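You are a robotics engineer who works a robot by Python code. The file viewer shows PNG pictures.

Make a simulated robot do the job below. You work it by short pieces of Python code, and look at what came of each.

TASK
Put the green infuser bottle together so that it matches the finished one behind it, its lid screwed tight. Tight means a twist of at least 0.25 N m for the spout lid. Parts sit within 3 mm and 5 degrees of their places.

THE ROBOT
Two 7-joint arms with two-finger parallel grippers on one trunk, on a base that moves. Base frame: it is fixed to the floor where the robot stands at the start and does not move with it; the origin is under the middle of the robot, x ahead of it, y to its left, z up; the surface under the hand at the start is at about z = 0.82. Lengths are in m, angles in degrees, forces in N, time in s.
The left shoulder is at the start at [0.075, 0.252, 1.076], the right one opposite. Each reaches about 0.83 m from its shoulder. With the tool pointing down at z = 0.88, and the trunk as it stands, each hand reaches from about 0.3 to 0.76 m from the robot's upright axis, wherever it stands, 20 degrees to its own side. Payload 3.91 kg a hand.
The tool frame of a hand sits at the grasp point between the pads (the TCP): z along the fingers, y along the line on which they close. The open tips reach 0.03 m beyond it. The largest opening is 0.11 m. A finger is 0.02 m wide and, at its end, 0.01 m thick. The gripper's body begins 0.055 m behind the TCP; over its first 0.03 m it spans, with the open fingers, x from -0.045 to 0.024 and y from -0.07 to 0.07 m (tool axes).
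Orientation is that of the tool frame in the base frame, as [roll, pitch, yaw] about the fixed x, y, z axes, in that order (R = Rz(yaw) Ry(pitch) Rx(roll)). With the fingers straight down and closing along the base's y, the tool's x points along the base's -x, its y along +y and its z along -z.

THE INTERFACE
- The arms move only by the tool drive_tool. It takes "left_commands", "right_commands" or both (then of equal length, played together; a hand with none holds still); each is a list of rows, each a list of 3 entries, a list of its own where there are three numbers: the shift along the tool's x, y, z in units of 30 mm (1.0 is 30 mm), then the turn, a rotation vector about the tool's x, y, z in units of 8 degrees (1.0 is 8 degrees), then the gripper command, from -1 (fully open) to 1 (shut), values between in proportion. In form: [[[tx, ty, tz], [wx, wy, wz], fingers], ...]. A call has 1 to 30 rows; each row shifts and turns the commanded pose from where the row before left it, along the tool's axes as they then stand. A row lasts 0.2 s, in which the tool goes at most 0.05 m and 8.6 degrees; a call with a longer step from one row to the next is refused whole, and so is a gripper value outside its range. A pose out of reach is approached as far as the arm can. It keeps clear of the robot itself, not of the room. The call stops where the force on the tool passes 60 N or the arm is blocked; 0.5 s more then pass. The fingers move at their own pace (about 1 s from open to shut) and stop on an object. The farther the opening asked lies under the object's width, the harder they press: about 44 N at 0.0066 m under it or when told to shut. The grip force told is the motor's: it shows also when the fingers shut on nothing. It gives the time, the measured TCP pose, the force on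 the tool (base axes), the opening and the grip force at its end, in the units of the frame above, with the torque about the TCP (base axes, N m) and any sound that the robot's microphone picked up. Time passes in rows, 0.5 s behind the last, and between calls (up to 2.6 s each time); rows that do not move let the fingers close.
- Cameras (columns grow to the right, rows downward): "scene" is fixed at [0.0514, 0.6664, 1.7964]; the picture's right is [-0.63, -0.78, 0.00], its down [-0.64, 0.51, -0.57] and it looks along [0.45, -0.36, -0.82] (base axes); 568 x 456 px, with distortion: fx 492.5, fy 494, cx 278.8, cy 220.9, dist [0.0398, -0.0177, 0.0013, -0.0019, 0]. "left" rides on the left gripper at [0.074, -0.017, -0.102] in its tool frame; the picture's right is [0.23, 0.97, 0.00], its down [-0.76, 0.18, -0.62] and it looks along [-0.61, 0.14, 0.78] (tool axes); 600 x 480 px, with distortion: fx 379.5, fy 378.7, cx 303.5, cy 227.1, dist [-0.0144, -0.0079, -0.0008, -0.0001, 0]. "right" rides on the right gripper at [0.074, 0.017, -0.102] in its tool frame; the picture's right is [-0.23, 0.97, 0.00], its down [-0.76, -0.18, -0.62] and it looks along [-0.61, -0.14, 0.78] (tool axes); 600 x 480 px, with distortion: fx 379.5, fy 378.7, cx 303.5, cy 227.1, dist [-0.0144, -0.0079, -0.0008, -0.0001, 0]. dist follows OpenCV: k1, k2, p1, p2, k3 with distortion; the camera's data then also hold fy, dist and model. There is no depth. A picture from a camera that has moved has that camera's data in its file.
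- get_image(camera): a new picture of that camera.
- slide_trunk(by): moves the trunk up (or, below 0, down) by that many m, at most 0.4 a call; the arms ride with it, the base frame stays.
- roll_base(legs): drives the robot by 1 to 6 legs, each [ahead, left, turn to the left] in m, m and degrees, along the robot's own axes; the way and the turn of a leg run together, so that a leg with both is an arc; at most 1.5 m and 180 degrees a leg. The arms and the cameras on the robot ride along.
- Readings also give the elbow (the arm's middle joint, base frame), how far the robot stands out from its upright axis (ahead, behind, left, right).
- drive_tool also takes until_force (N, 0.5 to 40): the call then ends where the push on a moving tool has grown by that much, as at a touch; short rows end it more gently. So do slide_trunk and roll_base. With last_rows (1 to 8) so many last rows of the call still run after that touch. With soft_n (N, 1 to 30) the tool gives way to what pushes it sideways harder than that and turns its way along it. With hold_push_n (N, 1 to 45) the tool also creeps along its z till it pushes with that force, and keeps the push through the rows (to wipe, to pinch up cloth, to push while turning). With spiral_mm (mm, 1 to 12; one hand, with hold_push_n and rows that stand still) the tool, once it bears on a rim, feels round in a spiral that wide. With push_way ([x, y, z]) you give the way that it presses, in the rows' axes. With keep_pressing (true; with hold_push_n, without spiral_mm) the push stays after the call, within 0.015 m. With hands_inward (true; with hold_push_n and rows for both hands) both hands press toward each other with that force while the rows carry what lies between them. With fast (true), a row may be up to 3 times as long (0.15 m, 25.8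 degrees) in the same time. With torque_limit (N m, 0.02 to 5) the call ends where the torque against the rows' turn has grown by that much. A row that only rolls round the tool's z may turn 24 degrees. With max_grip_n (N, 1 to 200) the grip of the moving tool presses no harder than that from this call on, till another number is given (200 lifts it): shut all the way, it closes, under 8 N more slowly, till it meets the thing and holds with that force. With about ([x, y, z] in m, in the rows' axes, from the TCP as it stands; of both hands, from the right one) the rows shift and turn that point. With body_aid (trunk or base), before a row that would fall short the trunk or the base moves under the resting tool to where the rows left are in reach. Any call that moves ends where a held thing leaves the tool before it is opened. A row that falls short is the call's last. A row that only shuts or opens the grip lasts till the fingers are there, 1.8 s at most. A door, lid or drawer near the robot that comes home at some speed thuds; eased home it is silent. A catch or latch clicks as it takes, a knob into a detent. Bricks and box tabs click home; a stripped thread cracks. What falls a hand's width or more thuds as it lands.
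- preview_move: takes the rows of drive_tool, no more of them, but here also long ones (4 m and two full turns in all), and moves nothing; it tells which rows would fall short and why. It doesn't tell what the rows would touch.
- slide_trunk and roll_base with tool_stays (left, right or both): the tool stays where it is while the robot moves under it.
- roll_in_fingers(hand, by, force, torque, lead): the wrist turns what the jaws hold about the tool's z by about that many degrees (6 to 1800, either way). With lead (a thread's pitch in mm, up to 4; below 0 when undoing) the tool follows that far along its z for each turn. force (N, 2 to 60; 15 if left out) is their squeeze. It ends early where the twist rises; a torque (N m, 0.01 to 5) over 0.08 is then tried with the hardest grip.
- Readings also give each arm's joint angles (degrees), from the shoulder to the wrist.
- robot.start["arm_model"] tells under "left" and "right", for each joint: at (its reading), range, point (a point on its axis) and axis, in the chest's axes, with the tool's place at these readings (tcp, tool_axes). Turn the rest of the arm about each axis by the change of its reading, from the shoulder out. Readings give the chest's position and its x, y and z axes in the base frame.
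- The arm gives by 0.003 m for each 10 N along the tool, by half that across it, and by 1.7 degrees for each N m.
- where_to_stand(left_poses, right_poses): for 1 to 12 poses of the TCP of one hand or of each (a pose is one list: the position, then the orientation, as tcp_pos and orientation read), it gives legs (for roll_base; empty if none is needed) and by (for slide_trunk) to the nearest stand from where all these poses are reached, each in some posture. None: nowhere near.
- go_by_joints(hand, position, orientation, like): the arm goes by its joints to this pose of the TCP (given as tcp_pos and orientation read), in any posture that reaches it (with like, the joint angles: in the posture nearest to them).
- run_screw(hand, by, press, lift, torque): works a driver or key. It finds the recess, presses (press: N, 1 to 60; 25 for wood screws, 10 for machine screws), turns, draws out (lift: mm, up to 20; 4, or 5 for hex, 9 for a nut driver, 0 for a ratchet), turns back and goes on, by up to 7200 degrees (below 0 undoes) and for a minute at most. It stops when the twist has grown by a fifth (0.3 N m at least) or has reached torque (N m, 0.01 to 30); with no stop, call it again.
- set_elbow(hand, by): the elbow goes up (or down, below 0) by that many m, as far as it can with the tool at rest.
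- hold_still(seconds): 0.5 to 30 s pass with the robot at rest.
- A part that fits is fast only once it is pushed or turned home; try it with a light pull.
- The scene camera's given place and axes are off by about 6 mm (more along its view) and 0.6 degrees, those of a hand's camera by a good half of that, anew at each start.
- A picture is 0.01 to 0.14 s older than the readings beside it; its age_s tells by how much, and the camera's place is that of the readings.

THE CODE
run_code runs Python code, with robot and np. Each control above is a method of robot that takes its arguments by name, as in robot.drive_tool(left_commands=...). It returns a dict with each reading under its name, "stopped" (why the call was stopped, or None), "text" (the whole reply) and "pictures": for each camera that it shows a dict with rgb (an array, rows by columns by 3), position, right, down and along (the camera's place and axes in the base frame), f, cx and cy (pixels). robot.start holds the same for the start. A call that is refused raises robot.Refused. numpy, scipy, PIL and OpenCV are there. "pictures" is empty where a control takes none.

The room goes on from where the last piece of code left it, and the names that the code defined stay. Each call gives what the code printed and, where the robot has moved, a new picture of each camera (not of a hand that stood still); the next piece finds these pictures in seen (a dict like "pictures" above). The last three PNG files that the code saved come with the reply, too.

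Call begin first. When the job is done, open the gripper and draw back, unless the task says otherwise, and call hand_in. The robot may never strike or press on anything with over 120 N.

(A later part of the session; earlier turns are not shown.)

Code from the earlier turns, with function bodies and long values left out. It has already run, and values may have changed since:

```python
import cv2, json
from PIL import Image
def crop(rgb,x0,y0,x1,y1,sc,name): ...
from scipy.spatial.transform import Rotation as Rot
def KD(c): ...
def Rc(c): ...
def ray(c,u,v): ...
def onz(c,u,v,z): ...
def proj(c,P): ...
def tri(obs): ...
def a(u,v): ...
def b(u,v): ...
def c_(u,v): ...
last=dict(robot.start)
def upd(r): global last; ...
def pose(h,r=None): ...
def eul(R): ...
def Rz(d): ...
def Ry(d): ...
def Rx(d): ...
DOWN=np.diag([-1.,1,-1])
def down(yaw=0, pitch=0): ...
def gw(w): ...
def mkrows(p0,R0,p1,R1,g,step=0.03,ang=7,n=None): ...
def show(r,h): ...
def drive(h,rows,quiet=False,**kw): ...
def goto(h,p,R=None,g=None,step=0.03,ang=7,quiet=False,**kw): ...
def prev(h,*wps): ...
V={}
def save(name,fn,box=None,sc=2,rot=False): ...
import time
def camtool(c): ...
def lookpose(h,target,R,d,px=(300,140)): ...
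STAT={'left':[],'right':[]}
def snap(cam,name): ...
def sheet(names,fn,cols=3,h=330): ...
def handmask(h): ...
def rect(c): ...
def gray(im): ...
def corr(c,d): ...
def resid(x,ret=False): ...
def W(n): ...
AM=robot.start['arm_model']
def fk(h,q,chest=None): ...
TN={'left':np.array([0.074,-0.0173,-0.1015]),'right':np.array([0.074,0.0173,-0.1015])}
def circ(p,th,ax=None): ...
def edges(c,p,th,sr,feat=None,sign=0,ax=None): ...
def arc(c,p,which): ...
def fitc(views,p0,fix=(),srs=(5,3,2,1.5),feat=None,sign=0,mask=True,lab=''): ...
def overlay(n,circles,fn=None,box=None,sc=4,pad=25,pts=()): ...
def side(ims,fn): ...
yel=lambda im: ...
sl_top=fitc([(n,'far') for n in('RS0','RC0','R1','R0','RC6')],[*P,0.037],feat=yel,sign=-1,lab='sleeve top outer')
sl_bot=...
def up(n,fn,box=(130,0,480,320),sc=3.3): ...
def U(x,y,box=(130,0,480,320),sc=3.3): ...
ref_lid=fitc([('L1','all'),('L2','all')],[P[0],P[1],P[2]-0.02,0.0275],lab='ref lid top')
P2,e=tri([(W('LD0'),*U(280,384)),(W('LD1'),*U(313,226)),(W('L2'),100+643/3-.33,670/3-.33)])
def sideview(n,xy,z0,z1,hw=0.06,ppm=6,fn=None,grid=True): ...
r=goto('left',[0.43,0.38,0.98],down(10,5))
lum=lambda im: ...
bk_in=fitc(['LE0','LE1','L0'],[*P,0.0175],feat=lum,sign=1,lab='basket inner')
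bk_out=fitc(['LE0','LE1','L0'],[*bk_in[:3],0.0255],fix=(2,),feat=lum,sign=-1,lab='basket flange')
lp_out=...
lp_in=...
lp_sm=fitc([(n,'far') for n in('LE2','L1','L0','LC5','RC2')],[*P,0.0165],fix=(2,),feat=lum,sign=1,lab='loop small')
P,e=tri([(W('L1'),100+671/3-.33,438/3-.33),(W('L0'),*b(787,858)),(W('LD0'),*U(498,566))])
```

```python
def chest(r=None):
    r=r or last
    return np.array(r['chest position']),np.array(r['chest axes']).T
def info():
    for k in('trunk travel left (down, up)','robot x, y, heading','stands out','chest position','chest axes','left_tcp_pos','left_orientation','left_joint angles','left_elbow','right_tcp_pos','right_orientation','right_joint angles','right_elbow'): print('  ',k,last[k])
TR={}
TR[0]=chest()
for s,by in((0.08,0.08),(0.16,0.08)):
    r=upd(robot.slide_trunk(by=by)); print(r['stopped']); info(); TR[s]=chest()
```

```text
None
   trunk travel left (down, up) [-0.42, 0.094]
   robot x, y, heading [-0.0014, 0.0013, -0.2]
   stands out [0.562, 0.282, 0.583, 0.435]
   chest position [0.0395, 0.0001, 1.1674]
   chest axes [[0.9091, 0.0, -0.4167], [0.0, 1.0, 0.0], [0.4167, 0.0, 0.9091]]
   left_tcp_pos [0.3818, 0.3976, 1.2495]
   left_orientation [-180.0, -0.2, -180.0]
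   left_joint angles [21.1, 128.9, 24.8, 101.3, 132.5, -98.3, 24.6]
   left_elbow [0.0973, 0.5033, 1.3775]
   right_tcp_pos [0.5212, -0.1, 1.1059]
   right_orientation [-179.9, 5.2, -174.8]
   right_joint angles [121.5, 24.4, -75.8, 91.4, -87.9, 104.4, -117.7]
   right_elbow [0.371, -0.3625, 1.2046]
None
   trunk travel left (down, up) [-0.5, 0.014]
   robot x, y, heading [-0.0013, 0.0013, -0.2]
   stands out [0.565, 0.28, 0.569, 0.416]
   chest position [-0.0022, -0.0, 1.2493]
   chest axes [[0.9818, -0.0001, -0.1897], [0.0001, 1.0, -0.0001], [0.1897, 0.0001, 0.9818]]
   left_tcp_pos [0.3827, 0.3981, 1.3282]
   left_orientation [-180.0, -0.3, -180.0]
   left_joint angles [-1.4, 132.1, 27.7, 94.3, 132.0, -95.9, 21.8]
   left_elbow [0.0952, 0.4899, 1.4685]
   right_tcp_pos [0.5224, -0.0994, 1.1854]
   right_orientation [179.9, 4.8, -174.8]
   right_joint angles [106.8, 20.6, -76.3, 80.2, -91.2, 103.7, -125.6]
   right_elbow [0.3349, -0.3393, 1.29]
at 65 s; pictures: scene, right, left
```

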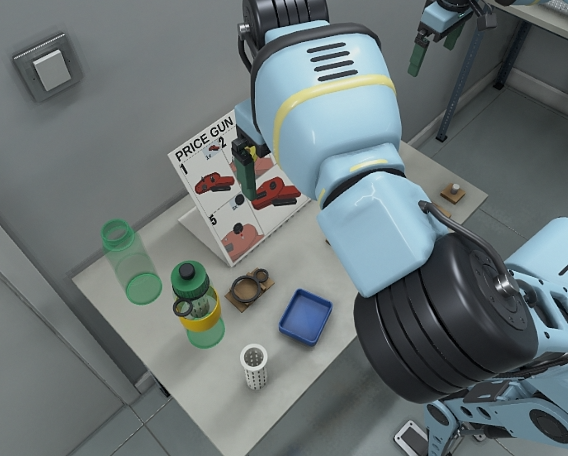

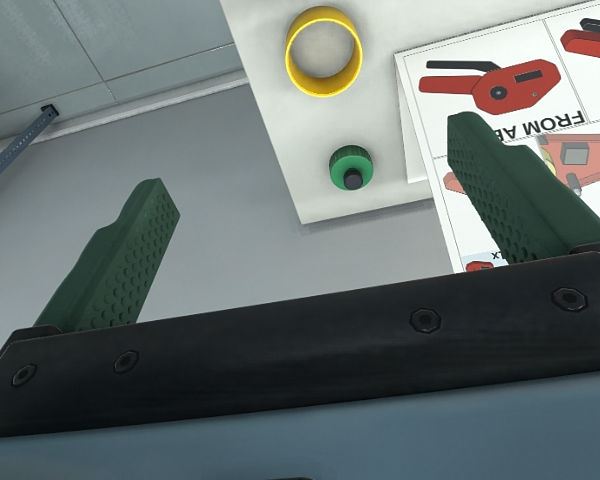

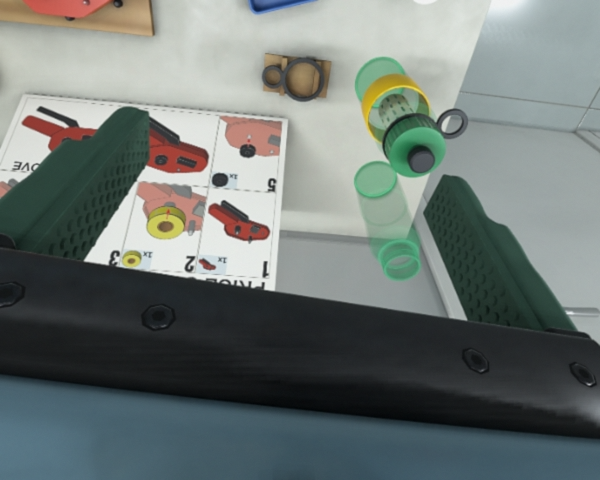

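```python
def rod(ax,t):
    K=np.array([[0,-ax[2],ax[1]],[ax[2],0,-ax[0]],[-ax[1],ax[0],0]]); return np.eye(3)+np.sin(t)*K+(1-np.cos(t))*K@K
MM={h:dict(pt=np.array(AM[h]['point']),ax=np.array(AM[h]['axis'])/np.linalg.norm(AM[h]['axis'],axis=1)[:,None],at=np.array(AM[h]['at']),rg=np.array(AM[h]['range']),tcp=np.array(AM[h]['tcp']),Rt=Rot.from_matrix(np.array(AM[h]['tool_axes']).T).as_matrix()) for h in AM}
def fkc(h,q):
    m=MM[h];R=np.eye(3);t=np.zeros(3);P=[];A=[]
    for i in range(7):
        p=R@m['pt'][i]+t; ax=R@m['ax'][i];P.append(p);A.append(ax)
        Ri=rod(ax,np.radians(q[i]-m['at'][i]));R=Ri@R;t=Ri@(t-p)+p
    return R@m['tcp']+t,R@m['Rt'],np.array(P),np.array(A)
def ik(h,p,R,ch,q0,it=60):
    cp,cR=ch; p=cR.T@(np.array(p)-cp);R=cR.T@R; rg=MM[h]['rg']; q=np.array(q0,float); mid=rg.mean(1);hr=(rg[:,1]-rg[:,0])/2
    for k in range(it):
        pp,RR,P,A=fkc(h,q); e=np.r_[p-pp,0.3*cv2.Rodrigues(R@RR.T)[0].ravel()]
        J=np.vstack([np.cross(A,pp-P).T,0.3*A.T]); Jp=J.T@np.linalg.inv(J@J.T+1e-4*np.eye(6))
        dq=Jp@e
        if k<it-12: dq+=(np.eye(7)-Jp@J)@(-0.3*((q-mid)/hr)**7)
        s=np.abs(dq).max(); dq*=min(1,0.3/s) if s>0 else 1
        q=np.clip(q+np.degrees(dq),rg[:,0],rg[:,1])
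    pp,RR,P,A=fkc(h,q); err=np.linalg.norm(np.r_[p-pp,0.3*cv2.Rodrigues(R@RR.T)[0].ravel()])
    return q,err,np.min(np.minimum(q-rg[:,0],rg[:,1]-q)),cp+cR@P[3]
def chat(x,y,hd,s):
    cp,cR=TR[s]; return np.array([x,y,0])+Rz(hd)@cp,Rz(hd)@cR
def hold(yaw,tilt=0,roll=0):  # fingers level toward yaw, camera on top
    return Rz(yaw)@Ry(tilt)@np.array([[0,0,1.],[0,-1,0],[1,0,0]])@Rz(roll)
BOT=np.array([0.629,0.597])
qR=[110,25,-76,80,-90,100,-60]; qL=[30,125,10,95,130,-95,20]
def best(h,p,R,ch,seeds):
    o=[ik(h,p,R,ch,s,40) for s in seeds]; ok=[x for x in o if x[1]<0.002]
    return max(ok,key=lambda x:x[2]) if ok else None
sR=[qR,[60,30,-40,70,-100,90,0]]; sL=[[60,30,20,70,0,0,0],[100,120,-70,90,100,-60,100],[40,40,40,70,-90,50,0],[40,40,40,70,90,-50,0]]
def fm(b): return '--' if b is None else 'm%d e%d z%.2f'%(b[2],b[0][3],b[3][2])
t0=time.time()
for st in [(0.03,0.8,0),(0.05,0.9,-10),(0.1,0.95,-20),(0.15,1.0,-20),(0.15,1.0,-40),(0.2,1.05,-30)]:
    for s in (0,0.08,0.16):
        ch=chat(*st,s)
        print(st,s,'R',[fm(best('right',[*BOT,z],down(-30),ch,sR)) for z in(1.0,1.1,1.22)],fm(best('right',[0.482,0.426,0.86],down(0),ch,sR)),fm(best('right',[0.316,0.523,0.97],down(-30),ch,sR)),'L',[fm(best('left',[*BOT,0.89],hold(y,10),ch,sL)) for y in(-45,-70)])
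print(time.time()-t0)
```

```text
(0.03, 0.8, 0) 0 R ['m20 e76 z1.16', 'm12 e66 z1.21', 'm0 e38 z1.27'] m26 e114 z1.06 -- L ['--', 'm20 e69 z0.88']
(0.03, 0.8, 0) 0.08 R ['m26 e75 z1.19', 'm20 e69 z1.26', 'm10 e53 z1.32'] m32 e107 z1.12 -- L ['m0 e65 z0.90', 'm16 e52 z0.96']
(0.03, 0.8, 0) 0.16 R ['m31 e59 z1.22', 'm25 e59 z1.29', 'm16 e49 z1.36'] m28 e90 z1.17 m5 e138 z1.17 L ['--', '--']
(0.05, 0.9, -10) 0 R ['m19 e68 z1.16', 'm12 e57 z1.21', '--'] m16 e100 z1.06 m3 e140 z1.08 L ['--', 'm18 e69 z0.87']
(0.05, 0.9, -10) 0.08 R ['m25 e66 z1.19', 'm19 e60 z1.25', 'm8 e40 z1.31'] m14 e93 z1.12 m4 e139 z1.13 L ['--', 'm17 e52 z0.97']
(0.05, 0.9, -10) 0.16 R ['m30 e47 z1.22', 'm23 e47 z1.28', 'm14 e33 z1.34'] m7 e74 z1.17 m14 e129 z1.18 L ['--', '--']
(0.1, 0.95, -20) 0 R ['m20 e68 z1.16', 'm12 e56 z1.21', '--'] m8 e95 z1.07 m8 e135 z1.08 L ['m23 e83 z0.91', 'm11 e83 z0.82']
(0.1, 0.95, -20) 0.08 R ['m26 e65 z1.19', 'm19 e60 z1.25', 'm8 e39 z1.31'] m5 e87 z1.12 m8 e135 z1.13 L ['m19 e69 z0.94', 'm14 e68 z0.90']
(0.1, 0.95, -20) 0.16 R ['m30 e46 z1.22', 'm23 e47 z1.28', 'm13 e33 z1.34'] -- m19 e124 z1.18 L ['m5 e35 z1.03', 'm6 e29 z1.03']
(0.15, 1.0, -20) 0 R ['m19 e80 z1.16', 'm12 e70 z1.21', 'm0 e45 z1.27'] m1 e97 z1.06 m7 e136 z1.09 L ['m12 e76 z0.91', 'm0 e79 z0.83']
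(0.15, 1.0, -20) 0.08 R ['m26 e78 z1.19', 'm19 e73 z1.25', 'm10 e58 z1.32'] -- m8 e135 z1.16 L ['m9 e61 z0.95', 'm5 e64 z0.90']
(0.15, 1.0, -20) 0.16 R ['m31 e64 z1.23', 'm25 e64 z1.29', 'm16 e55 z1.36'] -- m17 e126 z1.20 L ['--', '--']
(0.15, 1.0, -40) 0 R ['m18 e43 z1.15', 'm7 e15 z1.19', '--'] -- m19 e120 z1.12 L ['m35 e99 z0.86', 'm41 e102 z0.94']
(0.15, 1.0, -40) 0.08 R ['m18 e39 z1.18', 'm13 e28 z1.23', '--'] m3 e63 z1.01 m24 e119 z1.17 L ['m32 e86 z0.91', 'm7 e89 z0.86']
(0.15, 1.0, -40) 0.16 R ['--', '--', '--'] m17 e25 z1.13 m34 e108 z1.21 L ['m24 e61 z0.99', 'm15 e64 z0.96']
(0.2, 1.05, -30) 0 R ['m20 e76 z1.16', 'm12 e65 z1.21', 'm0 e37 z1.27'] -- m11 e128 z1.08 L ['m13 e78 z0.89', '--']
(0.2, 1.05, -30) 0.08 R ['m26 e74 z1.19', 'm19 e69 z1.25', 'm9 e52 z1.32'] m4 e79 z1.00 m16 e127 z1.14 L ['m10 e63 z0.95', '--']
(0.2, 1.05, -30) 0.16 R ['m29 e58 z1.22', 'm24 e58 z1.28', 'm15 e48 z1.35'] m13 e56 z1.08 m26 e117 z1.19 L ['--', 'm9 e37 z1.03']
5.946351528167725
at 65 s; pictures: none, as the robot has not moved
```

```python
QN={}
for h in('left','right'):
    Q=np.mean([Q for t,Q in STAT[h]],0)
    s_=1 if h=='left' else -1
    rt=np.array([s_*0.2274,0.9738,0]); al=np.array([-0.6069,s_*0.1417,0.7821]); al-=rt*(al@rt); al/=np.linalg.norm(al); rt/=np.linalg.norm(rt)
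    QN[h]=np.c_[rt,np.cross(al,rt),al]
def ctcp(c):
    h=c['hand']; R=Rc(c).T@QN[h].T; return np.array(c['position'])-R@TN[h],R
def fine(h,name='tmp'):
    c=snap(h,name); p,R=ctcp(c); last[h+'_tcp_pos']=p.tolist(); last[h+'_orientation']=eul(R).tolist(); return p,R
r=upd(robot.slide_trunk(by=-0.14)); print(r['stopped']); info()
r=goto('right',[0.584,-0.0795,0.98],down(15),g=gw(0.098)); print(r['right_elbow'],r['right_joint angles'])
print(fine('right','RS1'))
prev('right',([0.584,-0.0795,0.885],down(15)))
V['RS1']['open']=False
sl2=fitc([('RS1','far'),('RS0','far')],sl_top,feat=yel,sign=-1,lab='sleeve')
overlay('RS1',[sl_top,sl2,sl_bot],'a.png',sc=5)
```

```text
None
   trunk travel left (down, up) [-0.36, 0.154]
   robot x, y, heading [-0.0014, 0.0013, -0.2]
   stands out [0.562, 0.304, 0.596, 0.432]
   chest position [0.0538, -0.0002, 1.1052]
   chest axes [[0.8648, 0.0, -0.502], [0.0, 1.0, 0.0], [0.502, 0.0, 0.8648]]
   left_tcp_pos [0.3809, 0.399, 1.1912]
   left_orientation [179.9, -0.1, -180.0]
   left_joint angles [27.1, 125.1, 29.1, 103.0, 130.8, -102.5, 27.9]
   left_elbow [0.1066, 0.5151, 1.297]
   right_tcp_pos [0.5214, -0.0975, 1.0493]
   right_orientation [-179.9, 4.9, -174.9]
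   right_joint angles [121.9, 23.3, -67.3, 93.9, -91.4, 111.2, -115.2]
   right_elbow [0.3863, -0.3567, 1.1133]
right t 68.1 p [0.5846, -0.0812, 0.9781] o [179.8, 0.1, -165.2] F [-0.1, 0.2, -0.4] T [-0.02, 0.01, 0.01] w 0.0982 gf 0.1 | stop: None
    ["right joints allow a turn about the tool's z of: [310.0, -30.0]"]
[0.3973, -0.3224, 1.1158] [123.5, 17.4, -82.5, 75.0, -88.9, 98.8, -137.0]
(array([ 0.5851, -0.0789,  0.9779]), array([[-0.9663, -0.2575, -0.0001],
       [-0.2575,  0.9663,  0.0027],
       [-0.0006,  0.0026, -1.    ]]))
2 every row is in reach
sleeve circle [ 0.585  -0.0801  0.8707  0.0395] n 72 med 0.12
at 68 s; pictures: scene, right, left, a.png
```

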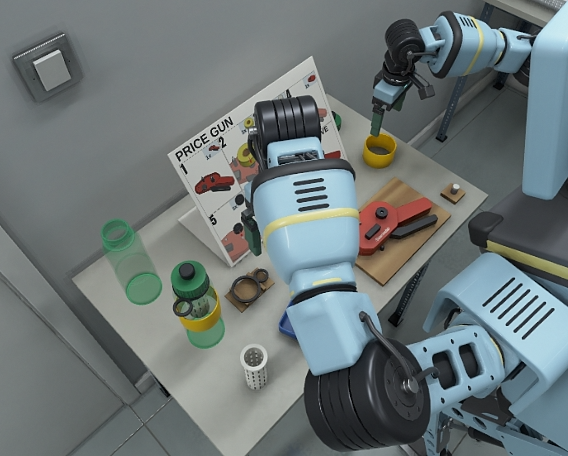

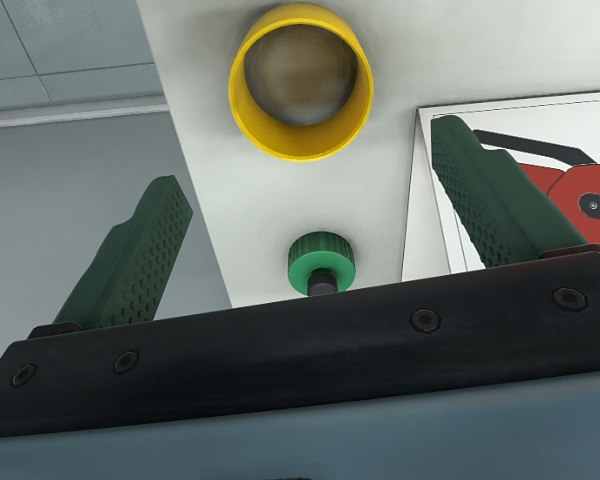

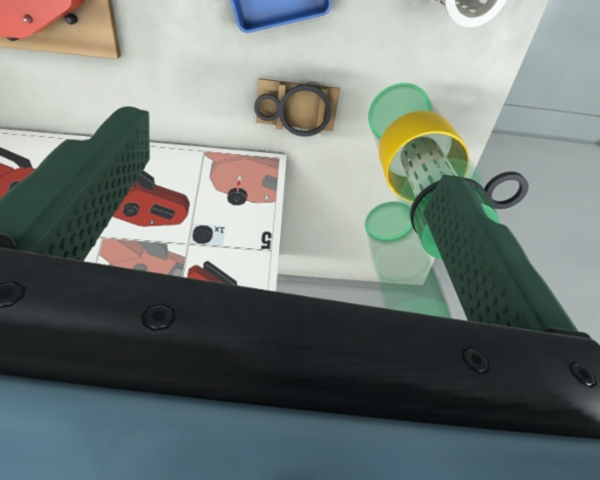

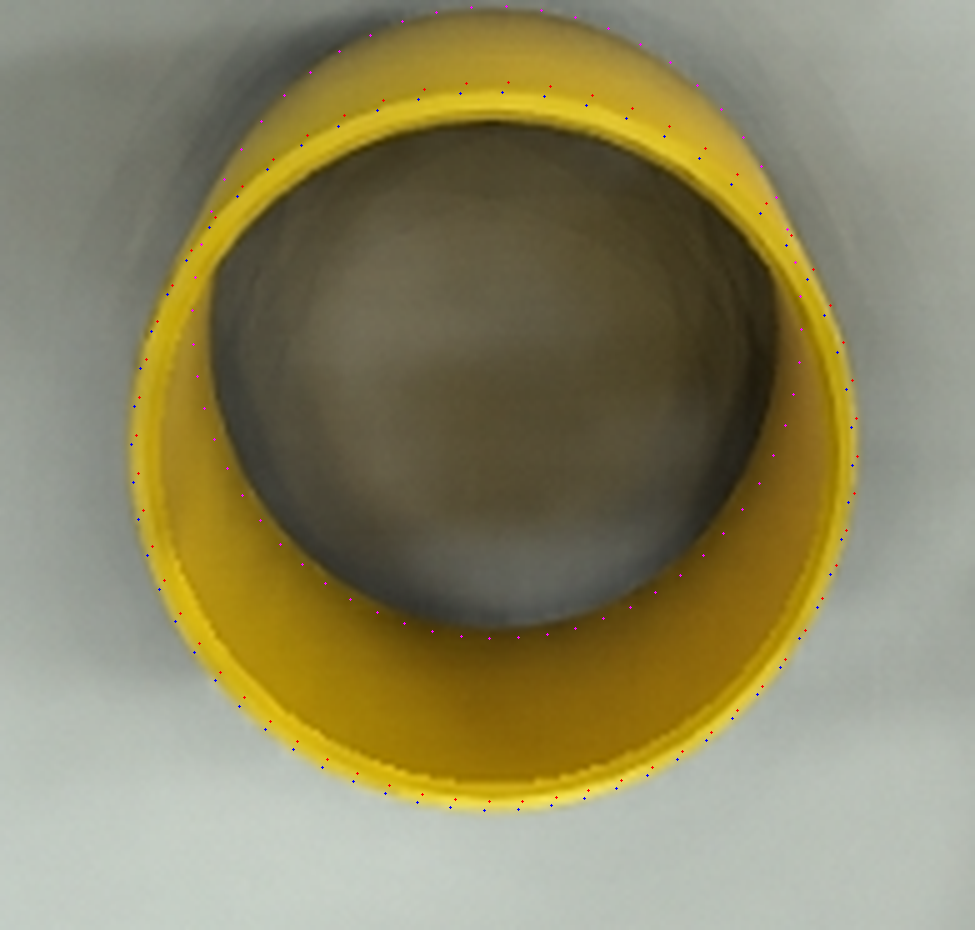

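```python
def mv(h,p,R=None,g=None,step=0.02,**kw):
    fine(h); return goto(h,p,R,g,step=step,**kw)
def grip(h,g,n=None,**kw):
    if n is not None: kw['max_grip_n']=n
    return drive(h,[[[0,0,0],[0,0,0],g]]*3,**kw)
mv('right',[0.585,-0.0801,0.91],down(15))
mv('right',[0.585,-0.0801,0.885],down(15),step=0.008,until_force=6)
print(fine('right','RS2'))
grip('right',1,15)
print(fine('right','RS3'))
mv('right',[0.585,-0.0801,0.96],down(15),step=0.012)
print(fine('right','RS4'))
side([V[n]['rgb'][:340] for n in('RS2','RS3','RS4')],'a.png')
```

```text
right t 69.3 p [0.5833, -0.0811, 0.9098] o [179.8, 0.3, -165.2] F [0.0, -0.3, -0.4] T [0.0, -0.01, -0.01] w 0.0982 gf 0.1 | stop: None
    ["right joints allow a turn about the tool's z of: [310.0, -30.0]"]
right t 70.6 p [0.5849, -0.08, 0.8867] o [-180.0, -0.1, -165.1] F [0.0, 0.0, -0.6] T [0.0, 0.02, 0.01] w 0.0982 gf 0.2 | stop: None
    ["right joints allow a turn about the tool's z of: [310.0, -30.0]"]
(array([ 0.5847, -0.0791,  0.8861]), array([[-0.9667, -0.256 , -0.0002],
       [-0.256 ,  0.9667, -0.0036],
       [ 0.0011, -0.0034, -1.    ]]))
right t 72.6 p [0.5849, -0.0801, 0.8862] o [-179.8, -0.1, -164.8] F [0.3, 0.7, -0.4] T [0.02, 0.0, 0.0] w 0.08 gf 12.6 | stop: None
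    ["right joints allow a turn about the tool's z of: [310.0, -30.0]"]
(array([ 0.5846, -0.0788,  0.8851]), array([[-0.9646, -0.2635, -0.0014],
       [-0.2635,  0.9646,  0.0002],
       [ 0.0013,  0.0006, -1.    ]]))
right t 74.4 p [0.5866, -0.0817, 0.9612] o [-179.9, -0.1, -165.2] F [-0.3, -0.3, -0.1] T [-0.02, 0.02, 0.01] w 0.08 gf 13.2 | stop: None
    ["right joints allow a turn about the tool's z of: [310.0, -30.0]"]
(array([ 0.586 , -0.0805,  0.9603]), array([[-0.9669, -0.2553, -0.0028],
       [-0.2553,  0.9669, -0.0008],
       [ 0.0029, -0.0001, -1.    ]]))
at 74 s; pictures: scene, right, a.png
```

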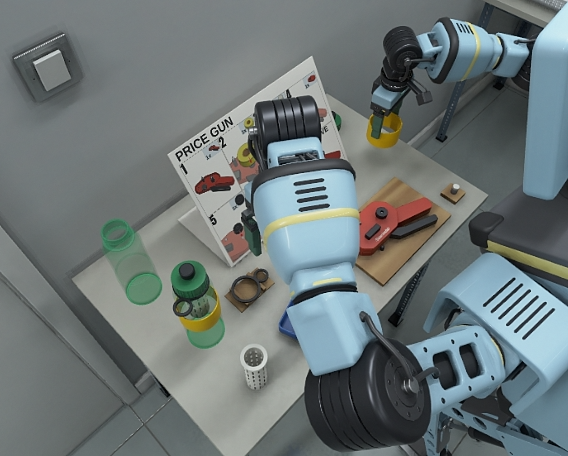

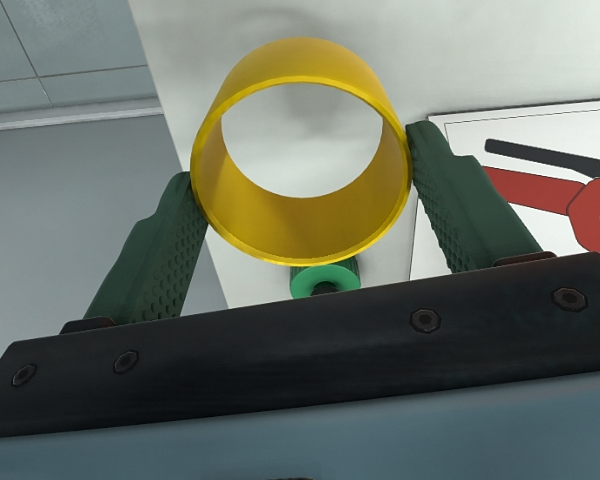

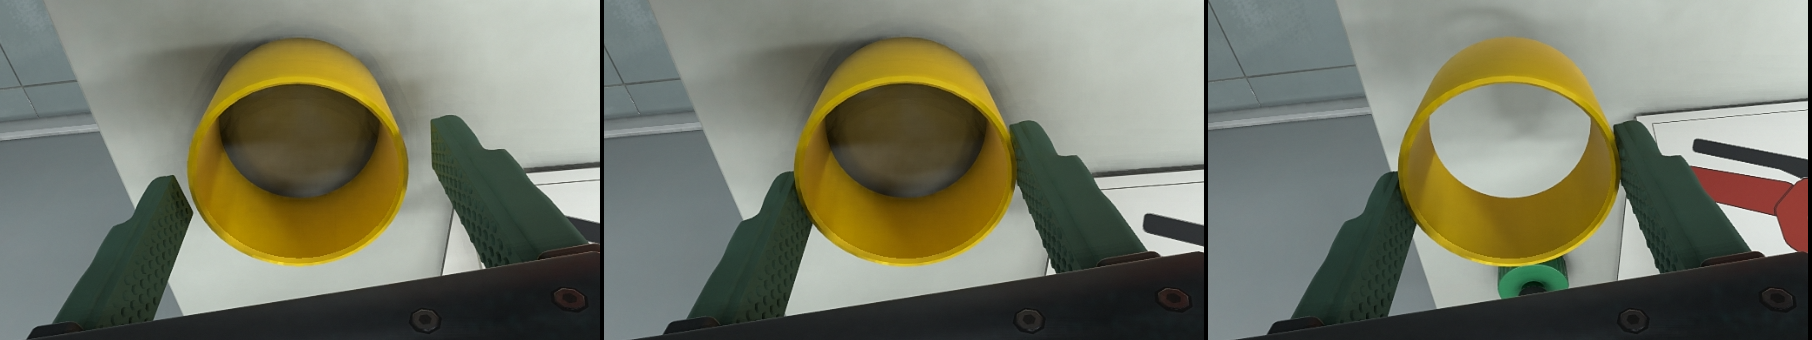

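```python
def toolview(n):
    c=dict(V[n]); h=c['hand']; M=DOWN   # frame: tool hanging down at the origin, yaw 0
    Q=M@QN[h]; c['position']=M@TN[h]; c['right'],c['down'],c['along']=Q[:,0],Q[:,1],Q[:,2]; c['open']=False
    V[n+'t']=c; return n+'t'
n=toolview('RS4')
s_t=fitc([(n,(115,245)),(n,(45,65)),(n,(-65,-45))],[0,0,-0.0145,0.040],fix=(3,),feat=yel,sign=-1,srs=(8,4,2),lab='top outer')
s_b=fitc([(n,(-50,50))],[s_t[0],s_t[1],-0.064,0.040],fix=(0,3),feat=yel,sign=-1,srs=(8,4,2),lab='bottom outer')
s_bi=fitc([(n,(130,230))],[s_b[0],s_b[1],s_b[2]+0.001,0.037],fix=(0,1,2),feat=yel,sign=1,srs=(8,4,2),lab='bottom inner')
s_ti=fitc([(n,(-35,35))],[s_t[0],s_t[1],s_t[2]-0.001,0.037],fix=(0,1,2),feat=yel,sign=1,srs=(8,4,2),lab='top inner')
overlay(n,[s_t,s_b,s_bi,s_ti],'a.png',sc=4)
r=mv('right',[0.48,-0.12,1.19],down(0),step=0.03); info()
```

```text
top outer circle [-0.0005 -0.0006 -0.016   0.04  ] n 44 med 0.25
bottom outer circle [-0.0005 -0.0005 -0.0645  0.04  ] n 26 med 0.13
bottom inner circle [-0.0005 -0.0005 -0.0635  0.037 ] n 26 med 0.12
top inner circle [-0.0005 -0.0006 -0.017   0.0371] n 18 med 0.01
right t 76.7 p [0.4779, -0.1228, 1.1927] o [-180.0, 0.4, -180.0] F [0.0, 0.0, -0.4] T [-0.01, 0.02, -0.01] w 0.08 gf 12.5 | stop: None
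    ["right joints allow a turn about the tool's z of: [290.0, -60.0]"]
   trunk travel left (down, up) [-0.36, 0.154]
   robot x, y, heading [-0.0014, 0.0013, -0.2]
   stands out [0.525, 0.304, 0.596, 0.439]
   chest position [0.055, 0.0002, 1.1043]
   chest axes [[0.8648, 0.0, -0.5022], [0.0, 1.0, 0.0], [0.5022, 0.0, 0.8648]]
   left_tcp_pos [0.38, 0.399, 1.1893]
   left_orientation [-179.8, 0.1, -179.9]
   left_joint angles [27.3, 124.9, 29.0, 103.1, 130.7, -102.2, 27.9]
   left_elbow [0.1078, 0.5179, 1.2935]
   right_tcp_pos [0.4779, -0.1228, 1.1927]
   right_orientation [-180.0, 0.4, -180.0]
   right_joint angles [151.0, 25.6, -83.2, 85.1, -62.8, 111.0, -113.8]
   right_elbow [0.3365, -0.3705, 1.2572]
at 77 s; pictures: scene, right, a.png
```

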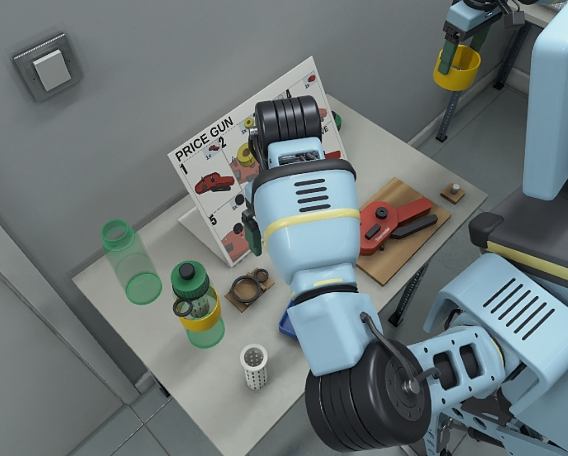

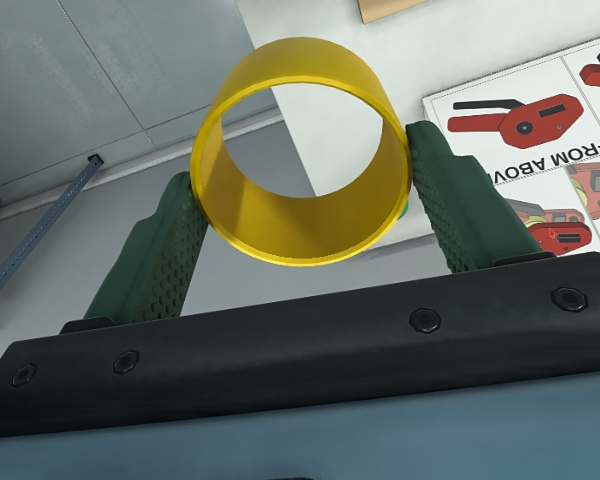

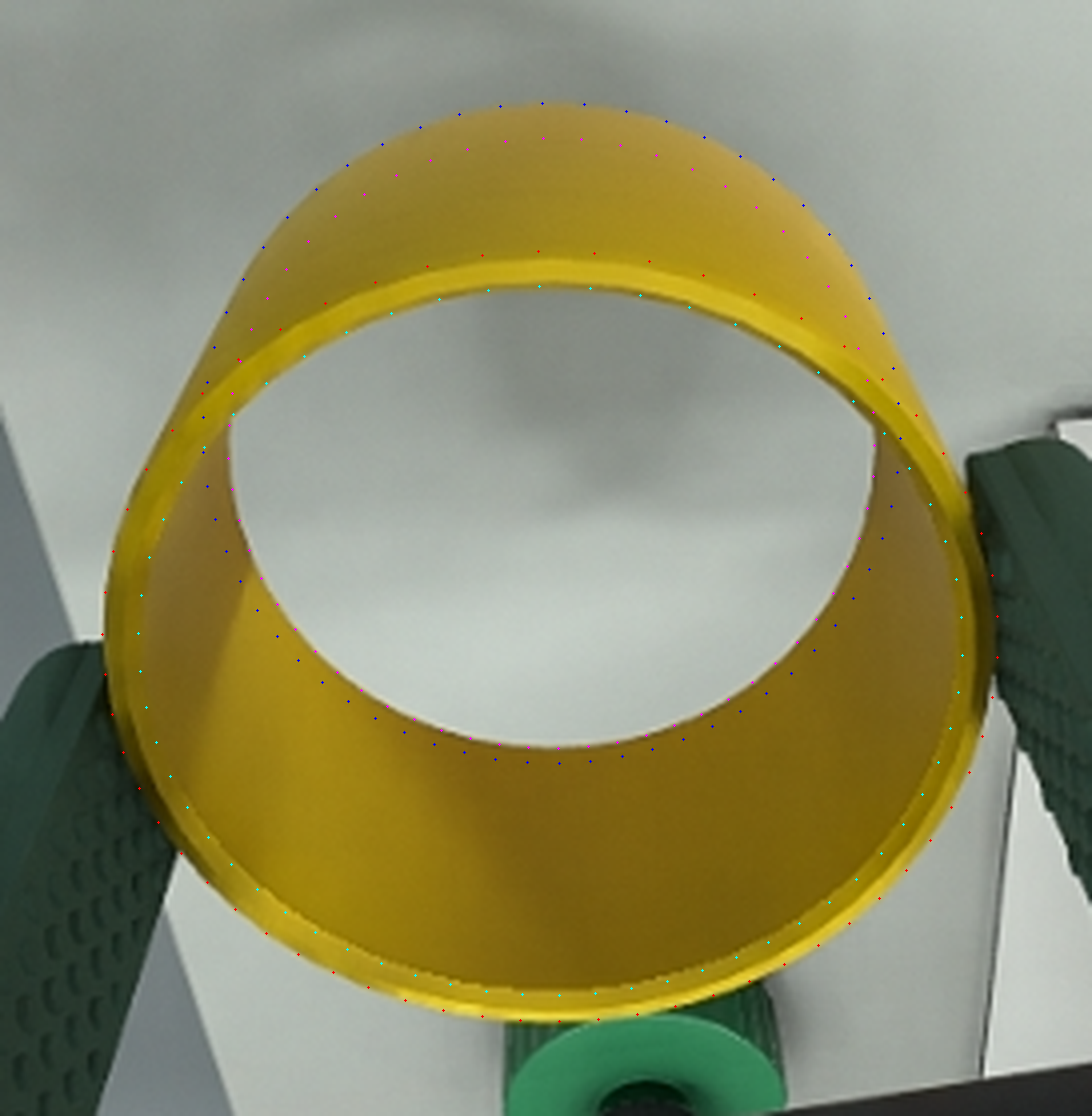

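```python
print('door/floor',onz(W('LA1'),126,85,0),onz(W('LB0'),505,74,0),'leg',onz(W('LB0'),338,33,0),'toe',onz(W('LB0'),600-400,330-196,0))
goto('left',[0.28,0.44,1.19],down(0))
r=upd(robot.slide_trunk(by=0.05)); print(r['stopped'])
r=upd(robot.roll_base(legs=[[-0.05,0.35,0],[0,0.57,0]])); print(r['stopped']); info(); print(r['text'][-300:])
```

```text
door/floor [0.6616 1.6168 0.    ] [0.7696 0.8058 0.    ] leg [0.2915 0.6235 0.    ] toe [0.0939 0.1388 0.    ]
left t 78.0 p [0.2788, 0.44, 1.1916] o [-179.9, 0.0, 180.0] F [0.3, 0.3, -0.1] T [-0.03, 0.01, 0.0] w 0.11 gf 0.0 | stop: None
    ["left joints allow a turn about the tool's z of: [200.0, -160.0]"]
None
None
   trunk travel left (down, up) [-0.408, 0.106]
   robot x, y, heading [-0.0515, 0.9266, 0.1]
   stands out [0.527, 0.287, 0.615, 0.432]
   chest position [-0.0047, 0.9298, 1.1541]
   chest axes [[0.8992, 0.0011, -0.4375], [-0.0015, 1.0, -0.0007], [0.4375, 0.0013, 0.8992]]
   left_tcp_pos [0.2315, 1.369, 1.2403]
   left_orientation [-179.9, -0.1, -179.8]
   left_joint angles [52.0, 120.7, 7.4, 112.5, 131.6, -108.7, 24.3]
   left_elbow [-0.0364, 1.4654, 1.3144]
   right_tcp_pos [0.4303, 0.8084, 1.2414]
   right_orientation [-179.8, 0.2, -179.7]
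   right_joint angles [141.9, 23.7, -77.0, 82.2, -67.8, 115.2, -113.9]
   right_elbow [0.2995, 0.571, 1.2891]
right_elbow: [0.2995, 0.571, 1.2891]
trunk travel left (down, up): [-0.408, 0.106]
robot x, y, heading: [-0.0515, 0.9266, 0.1]
stands out: [0.527, 0.287, 0.615, 0.432]
chest position: [-0.0047, 0.9298, 1.1541]
chest axes: [[0.8992, 0.0011, -0.4375], [-0.0015, 1.0, -0.0007], [0.4375, 0.0013, 0.8992]]
at 88 s; pictures: scene, right, left
```

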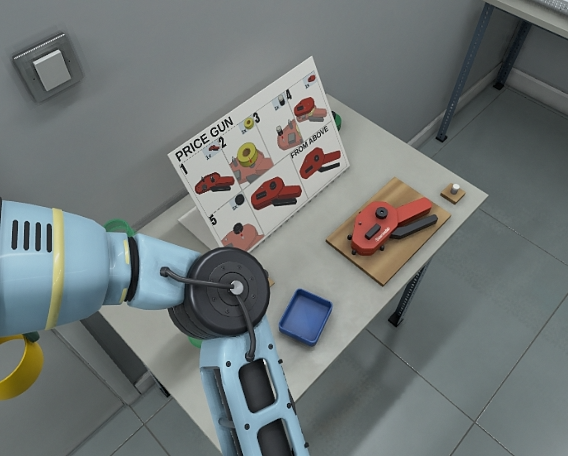

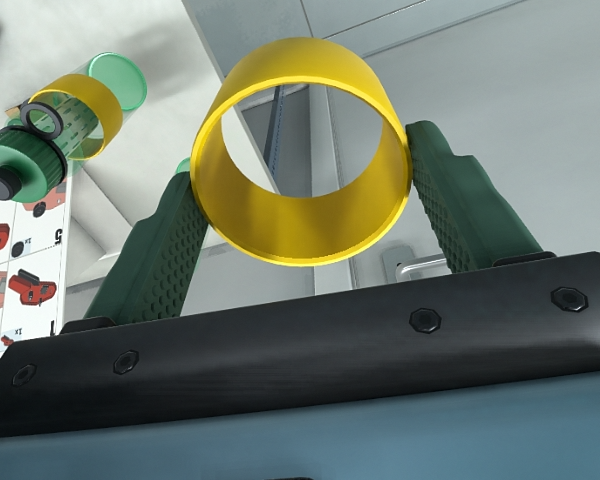

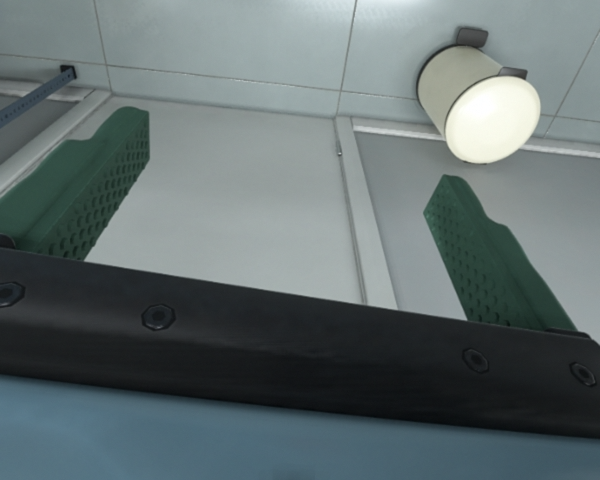

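```python
r=upd(robot.slide_trunk(by=0.05)); print(r['stopped'])
r=upd(robot.roll_base(legs=[[0.17,0.03,0],[0,0,-15]])); print(r['stopped']); info()
ch=chest()
for z in(1.2,1.1,1.005):
    q,e,m,el=ik('right',[*BOT,z],down(-40),ch,last['right_joint angles']); print(z,q,e,m,el)
prev('right',([*BOT,1.2],down(-40)),([*BOT,1.005],down(-40)))
```

```text
None
None
   trunk travel left (down, up) [-0.459, 0.055]
   robot x, y, heading [0.1232, 0.9547, -14.9]
   stands out [0.528, 0.28, 0.618, 0.427]
   chest position [0.1423, 0.9517, 1.2095]
   chest axes [[0.9124, -0.2449, -0.3281], [0.2593, 0.9658, 0.0], [0.3169, -0.085, 0.9447]]
   left_tcp_pos [0.5031, 1.3102, 1.2915]
   left_orientation [179.9, -0.1, 165.0]
   left_joint angles [39.9, 119.4, 10.9, 111.2, 129.7, -107.7, 24.9]
   left_elbow [0.2681, 1.4755, 1.3711]
   right_tcp_pos [0.5507, 0.7173, 1.2912]
   right_orientation [-179.9, 0.2, 165.1]
   right_joint angles [133.8, 22.5, -77.2, 78.7, -70.5, 115.1, -117.0]
   right_elbow [0.344, 0.5304, 1.3397]
1.2 [ 135.6163   26.0689 -104.792    63.666   -67.662    98.1861 -118.9187] 5.551115123125783e-17 16.813946246055977 [0.3369 0.5141 1.3349]
1.1 [ 124.7806   30.5059 -101.4568   72.7085  -76.1884   90.8156 -114.0833] 5.003707553108401e-17 24.184350763548764 [0.3401 0.489  1.2784]
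1.005 [ 113.2784   31.8158  -98.466    75.0467  -84.9668   84.8384 -112.2901] 2.7809732887839817e-17 30.161600596481478 [0.3441 0.4811 1.22  ]
6 every row is in reach
at 92 s; pictures: scene, right, left
```

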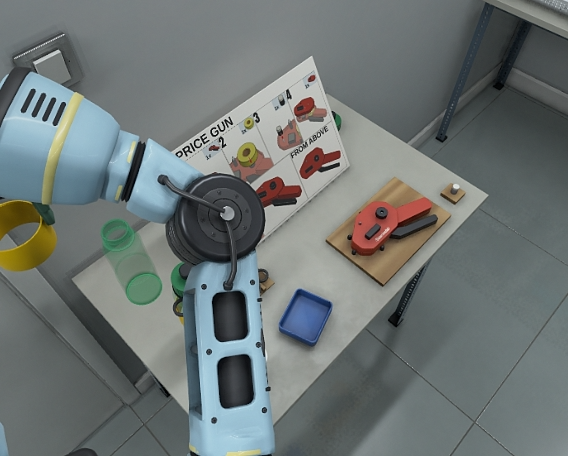

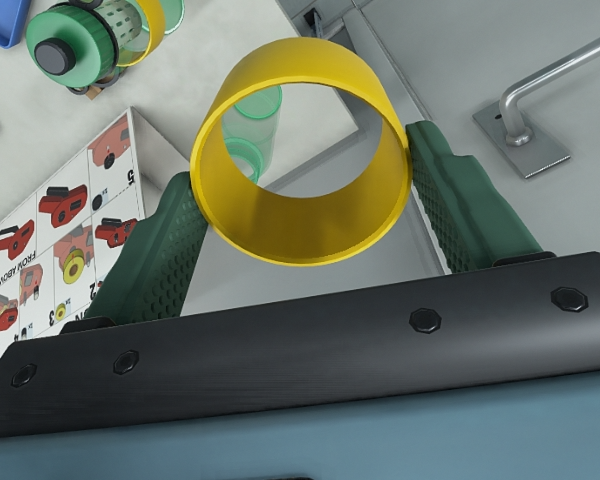

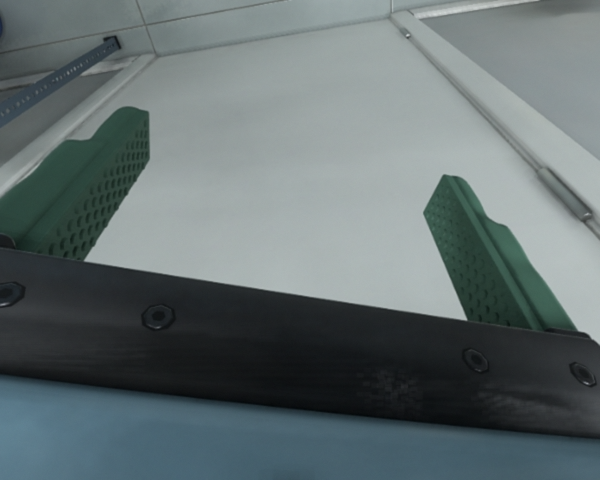

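```python
V['RH0']=seen['right']; V['RH0']['hand']='right'; V['RH0']['open']=False
print('ref spout from here',onz(W('RH0'),53,55,1.0845))
print('handle root',tri([(W('RH0'),517,138),(W('L1'),100+1030/3,935/3)]) )
o,d=ray(W('RH0'),521,140); n=np.array([0.991,0.132,0]); t=((np.array([0.7696,0.8058,0])-o)@n)/(d@n); print('plate',o+t*d)
print('lever',onz(W('RH0'),507,100,(o+t*d)[2]),onz(W('RH0'),598,50,(o+t*d)[2]))
TR[0.12]=(Rz(14.9)@(ch[0]-np.array([0.1232,0.9547,0])),Rz(14.9)@ch[1])
rng=np.random.default_rng(0)
def allik(h,p,R,ch,n=25):
    rg=MM[h]['rg'];out=[]
    for i in range(n):
        q,e,m,el=ik(h,p,R,ch,rg[:,0]+(rg[:,1]-rg[:,0])*rng.random(7),70)
        if e<0.002 and not any(np.abs(q-o[0]).max()<25 for o in out): out.append((q,m,el))
    return sorted(out,key=lambda o:-o[1])
for yaw in(-45,-60):
    print('hold',yaw)
    for q,m,el in allik('left',[*BOT,0.89],hold(yaw,12),chat(0.1232,0.9547,-14.9,0.08)): print(np.round(q),round(m),el)
    print('watch',yaw)
    P=np.array([*BOT,1.03])-0.16*hold(yaw)[:,2]
    for q,m,el in allik('left',P,hold(yaw,-10),ch): print(np.round(q),round(m),el)
```

```text
ref spout from here [0.4623 0.5502 1.0845]
handle root (array([0.7859, 0.8922, 0.9612]), [array([ 1.7, -2.8]), array([-1.9,  0.8])])
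plate [0.7599 0.8784 1.0083]
lever [0.7064 0.8725 1.0083] [0.6969 0.9594 1.0083]
hold -45
[ 77. -10. -82.  66. -26. -45. -98.] 13 [0.4702 1.0338 0.9642]
[ 64. -14. -64.  66. 148.  38.  64.] 9 [0.4224 1.0276 0.9236]
watch -45
[ 66.   7. -87. 106. -50. -64. -94.] 30 [0.4649 1.1393 0.975 ]
[ 37.  -1. -60. 106. 124.  38.  61.] 22 [0.3315 1.1279 0.892 ]
hold -60
[ 83.  -4. -88.  68. -20. -28. -95.] 19 [0.5025 1.0591 0.988 ]
[ 88.  -4. -96.  68. 158.  30.  95.] 6 [0.5139 1.055  1.0102]
watch -60
[  54.   16.  -67.  108.  -44.  -29. -103.] 36 [0.4311 1.1998 0.9394]
[ 75.  20. -90. 108. -50. -45. -78.] 36 [0.5053 1.2013 1.02  ]
[ 66.  19. -81. 108. 131.  38.  93.] 33 [0.4779 1.2051 0.984 ]
[ 22. -14. -30. 108.  39. -25. 136.] 9 [0.2421 1.0901 0.8845]
[  22.  -14.  -30.  108. -141.   25.  -45.] 9 [0.2418 1.0898 0.8846]
at 92 s; pictures: none, as the robot has not moved
```

```python
r=upd(robot.roll_base(legs=[[-0.2,0,0]])); print(r['stopped'],r['robot x, y, heading'])
sh=np.array([*r['robot x, y, heading'][:2],0])-np.array([0.1232,0.9547,0])
Pw=np.array([0.50,0.88,1.05]); Rw=hold(-55,0)
q,e,m,el=ik('left',Pw+sh,Rw,chest(),[66,7,-87,106,-50,-50,-94]); print(q,e,m,el)
q0=np.array(last['left_joint angles'])
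for t in np.linspace(0,1,7):
    p,R,pts=fk('left',q0+(q-q0)*t); print(round(t,2),p,pts[3],pts[5])
try:
    r=upd(robot.go_by_joints(hand='left',position=(Pw+sh).tolist(),orientation=eul(Rw).tolist(),like=q.tolist())); show(r,'left'); info()
except robot.Refused as ex_: print('refused',ex_)
```

```text
None [-0.0758, 1.0124, -14.8]
[  65.1541   42.742   -83.8653  141.5917  -32.7518  -54.4665 -101.0745] 3.890269687854294e-16 2.408316636110783 [0.2695 1.3906 1.0208]
0.0 [0.3094 1.3626 1.2912] [0.0748 1.5294 1.3704] [0.3095 1.3624 1.4811]
0.17 [0.3789 1.4091 1.1839] [0.1025 1.5556 1.2993] [0.3513 1.3874 1.3706]
0.33 [0.434  1.402  1.0838] [0.1356 1.5602 1.2264] [0.372  1.3645 1.2594]
0.5 [0.4728 1.3319 1.0106] [0.1718 1.5434 1.1579] [0.3662 1.3037 1.1652]
0.67 [0.4776 1.2064 0.9792] [0.2083 1.507  1.0986] [0.3313 1.2239 1.099 ]
0.83 [0.4234 1.0575 0.9954] [0.2419 1.4546 1.0523] [0.2702 1.1474 1.0625]
1.0 [0.301  0.9377 1.05  ] [0.2695 1.3906 1.0208] [0.192  1.0932 1.05  ]
solution.py:74: UserWarning: Gimbal lock detected. Setting third angle to zero since it is not possible to uniquely determine all angles.
left t 100.1 p [0.3001, 0.9374, 1.0511] o [85.0, -89.8, 40.1] F [0.3, 0.0, 0.0] T [0.0, 0.01, -0.03] w 0.11 gf 0.0 | stop: None
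   trunk travel left (down, up) [-0.459, 0.055]
   robot x, y, heading [-0.076, 1.0125, -14.8]
   stands out [0.528, 0.28, 0.522, 0.427]
   chest position [-0.0534, 1.0039, 1.2082]
   chest axes [[0.9116, -0.2462, -0.3293], [0.2608, 0.9654, 0.0], [0.3179, -0.0859, 0.9442]]
   left_tcp_pos [0.3001, 0.9374, 1.0511]
   left_orientation [85.0, -89.8, 40.1]
   left_joint angles [77.5, 42.7, -96.4, 141.7, -35.6, -60.0, -91.3]
   left_elbow [0.2998, 1.3812, 1.0606]
   right_tcp_pos [0.3538, 0.7705, 1.2912]
   right_orientation [-179.9, 0.2, 165.0]
   right_joint angles [133.6, 22.4, -76.8, 78.7, -70.7, 115.5, -116.9]
   right_elbow [0.15, 0.587, 1.339]
at 100 s; pictures: scene, right, left
```

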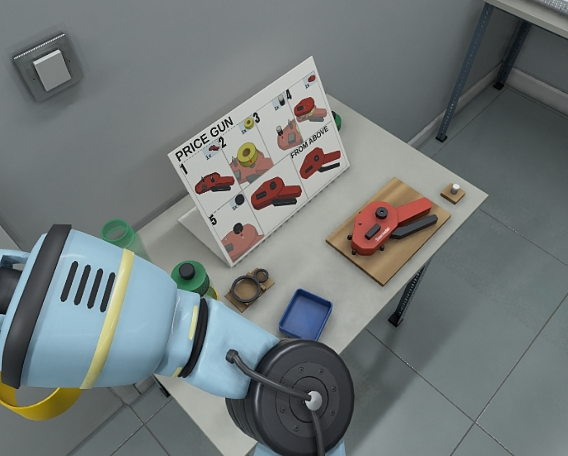

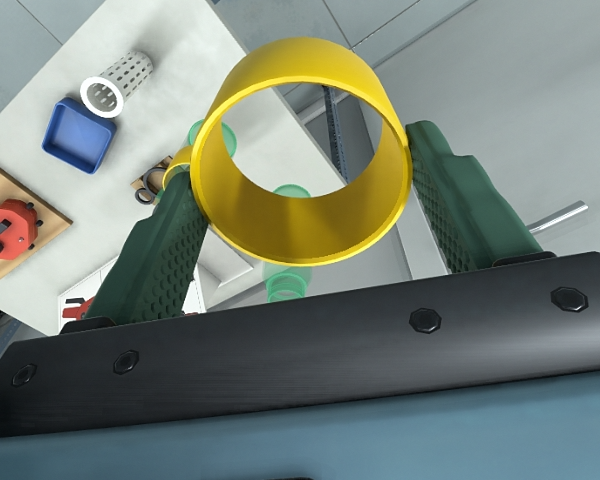

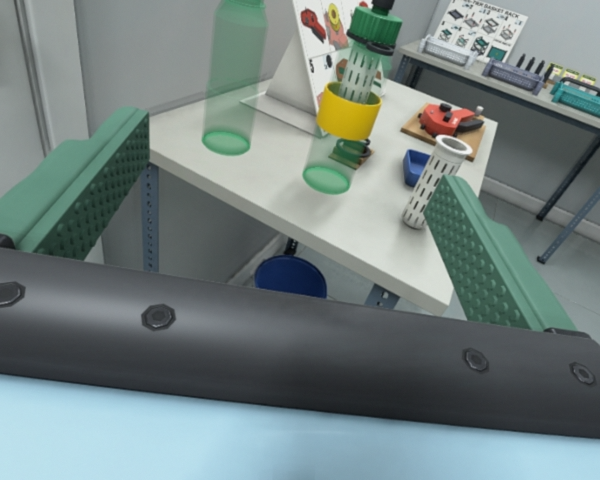

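```python
import warnings; warnings.filterwarnings('ignore')
r=upd(robot.roll_base(legs=[[0.2,0,0]])); print(r['stopped'],r['robot x, y, heading'],r['left_elbow'])
Rw=hold(-62,-20); Pw=np.array([*BOT,0])-0.17*hold(-62)[:,2]+[0,0,1.03]
r=mv('left',Pw,Rw); print(r['left_elbow'],r['left_joint angles'])
r=mv('right',[0.612,0.607,1.17],down(-30)); print(r['right_elbow'],r['right_joint angles'])
fine('right','RB0'); fine('left','LW0'); V['RB0']['open']=False
save('RB0','a.png',(180,20,430,280),4); save('LW0','b.png',(130,0,480,300),3)
```

```text
None [0.1176, 0.9533, -15.2] [0.4934, 1.3296, 1.0605]
left t 104.6 p [0.5518, 0.7471, 1.0266] o [0.0, -69.8, 117.7] F [0.5, -0.3, 0.2] T [-0.02, 0.02, -0.04] w 0.11 gf 0.1 | stop: None
    ["left joints allow a turn about the tool's z of: [140.0, -360.0]"]
[0.495, 1.2079, 1.0065] [71.5, 20.6, -90.0, 103.2, -72.8, -44.0, -60.0]
right t 106.9 p [0.6104, 0.6059, 1.1697] o [-180.0, 0.0, 150.1] F [-0.5, 0.0, -0.8] T [-0.04, 0.01, 0.01] w 0.08 gf 12.8 | stop: None
    ["right joints allow a turn about the tool's z of: [310.0, -50.0]"]
[0.3271, 0.4962, 1.3094] [131.0, 30.3, -98.8, 73.2, -72.8, 97.7, -122.7]
at 107 s; pictures: scene, right, left, a.png, b.png
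```

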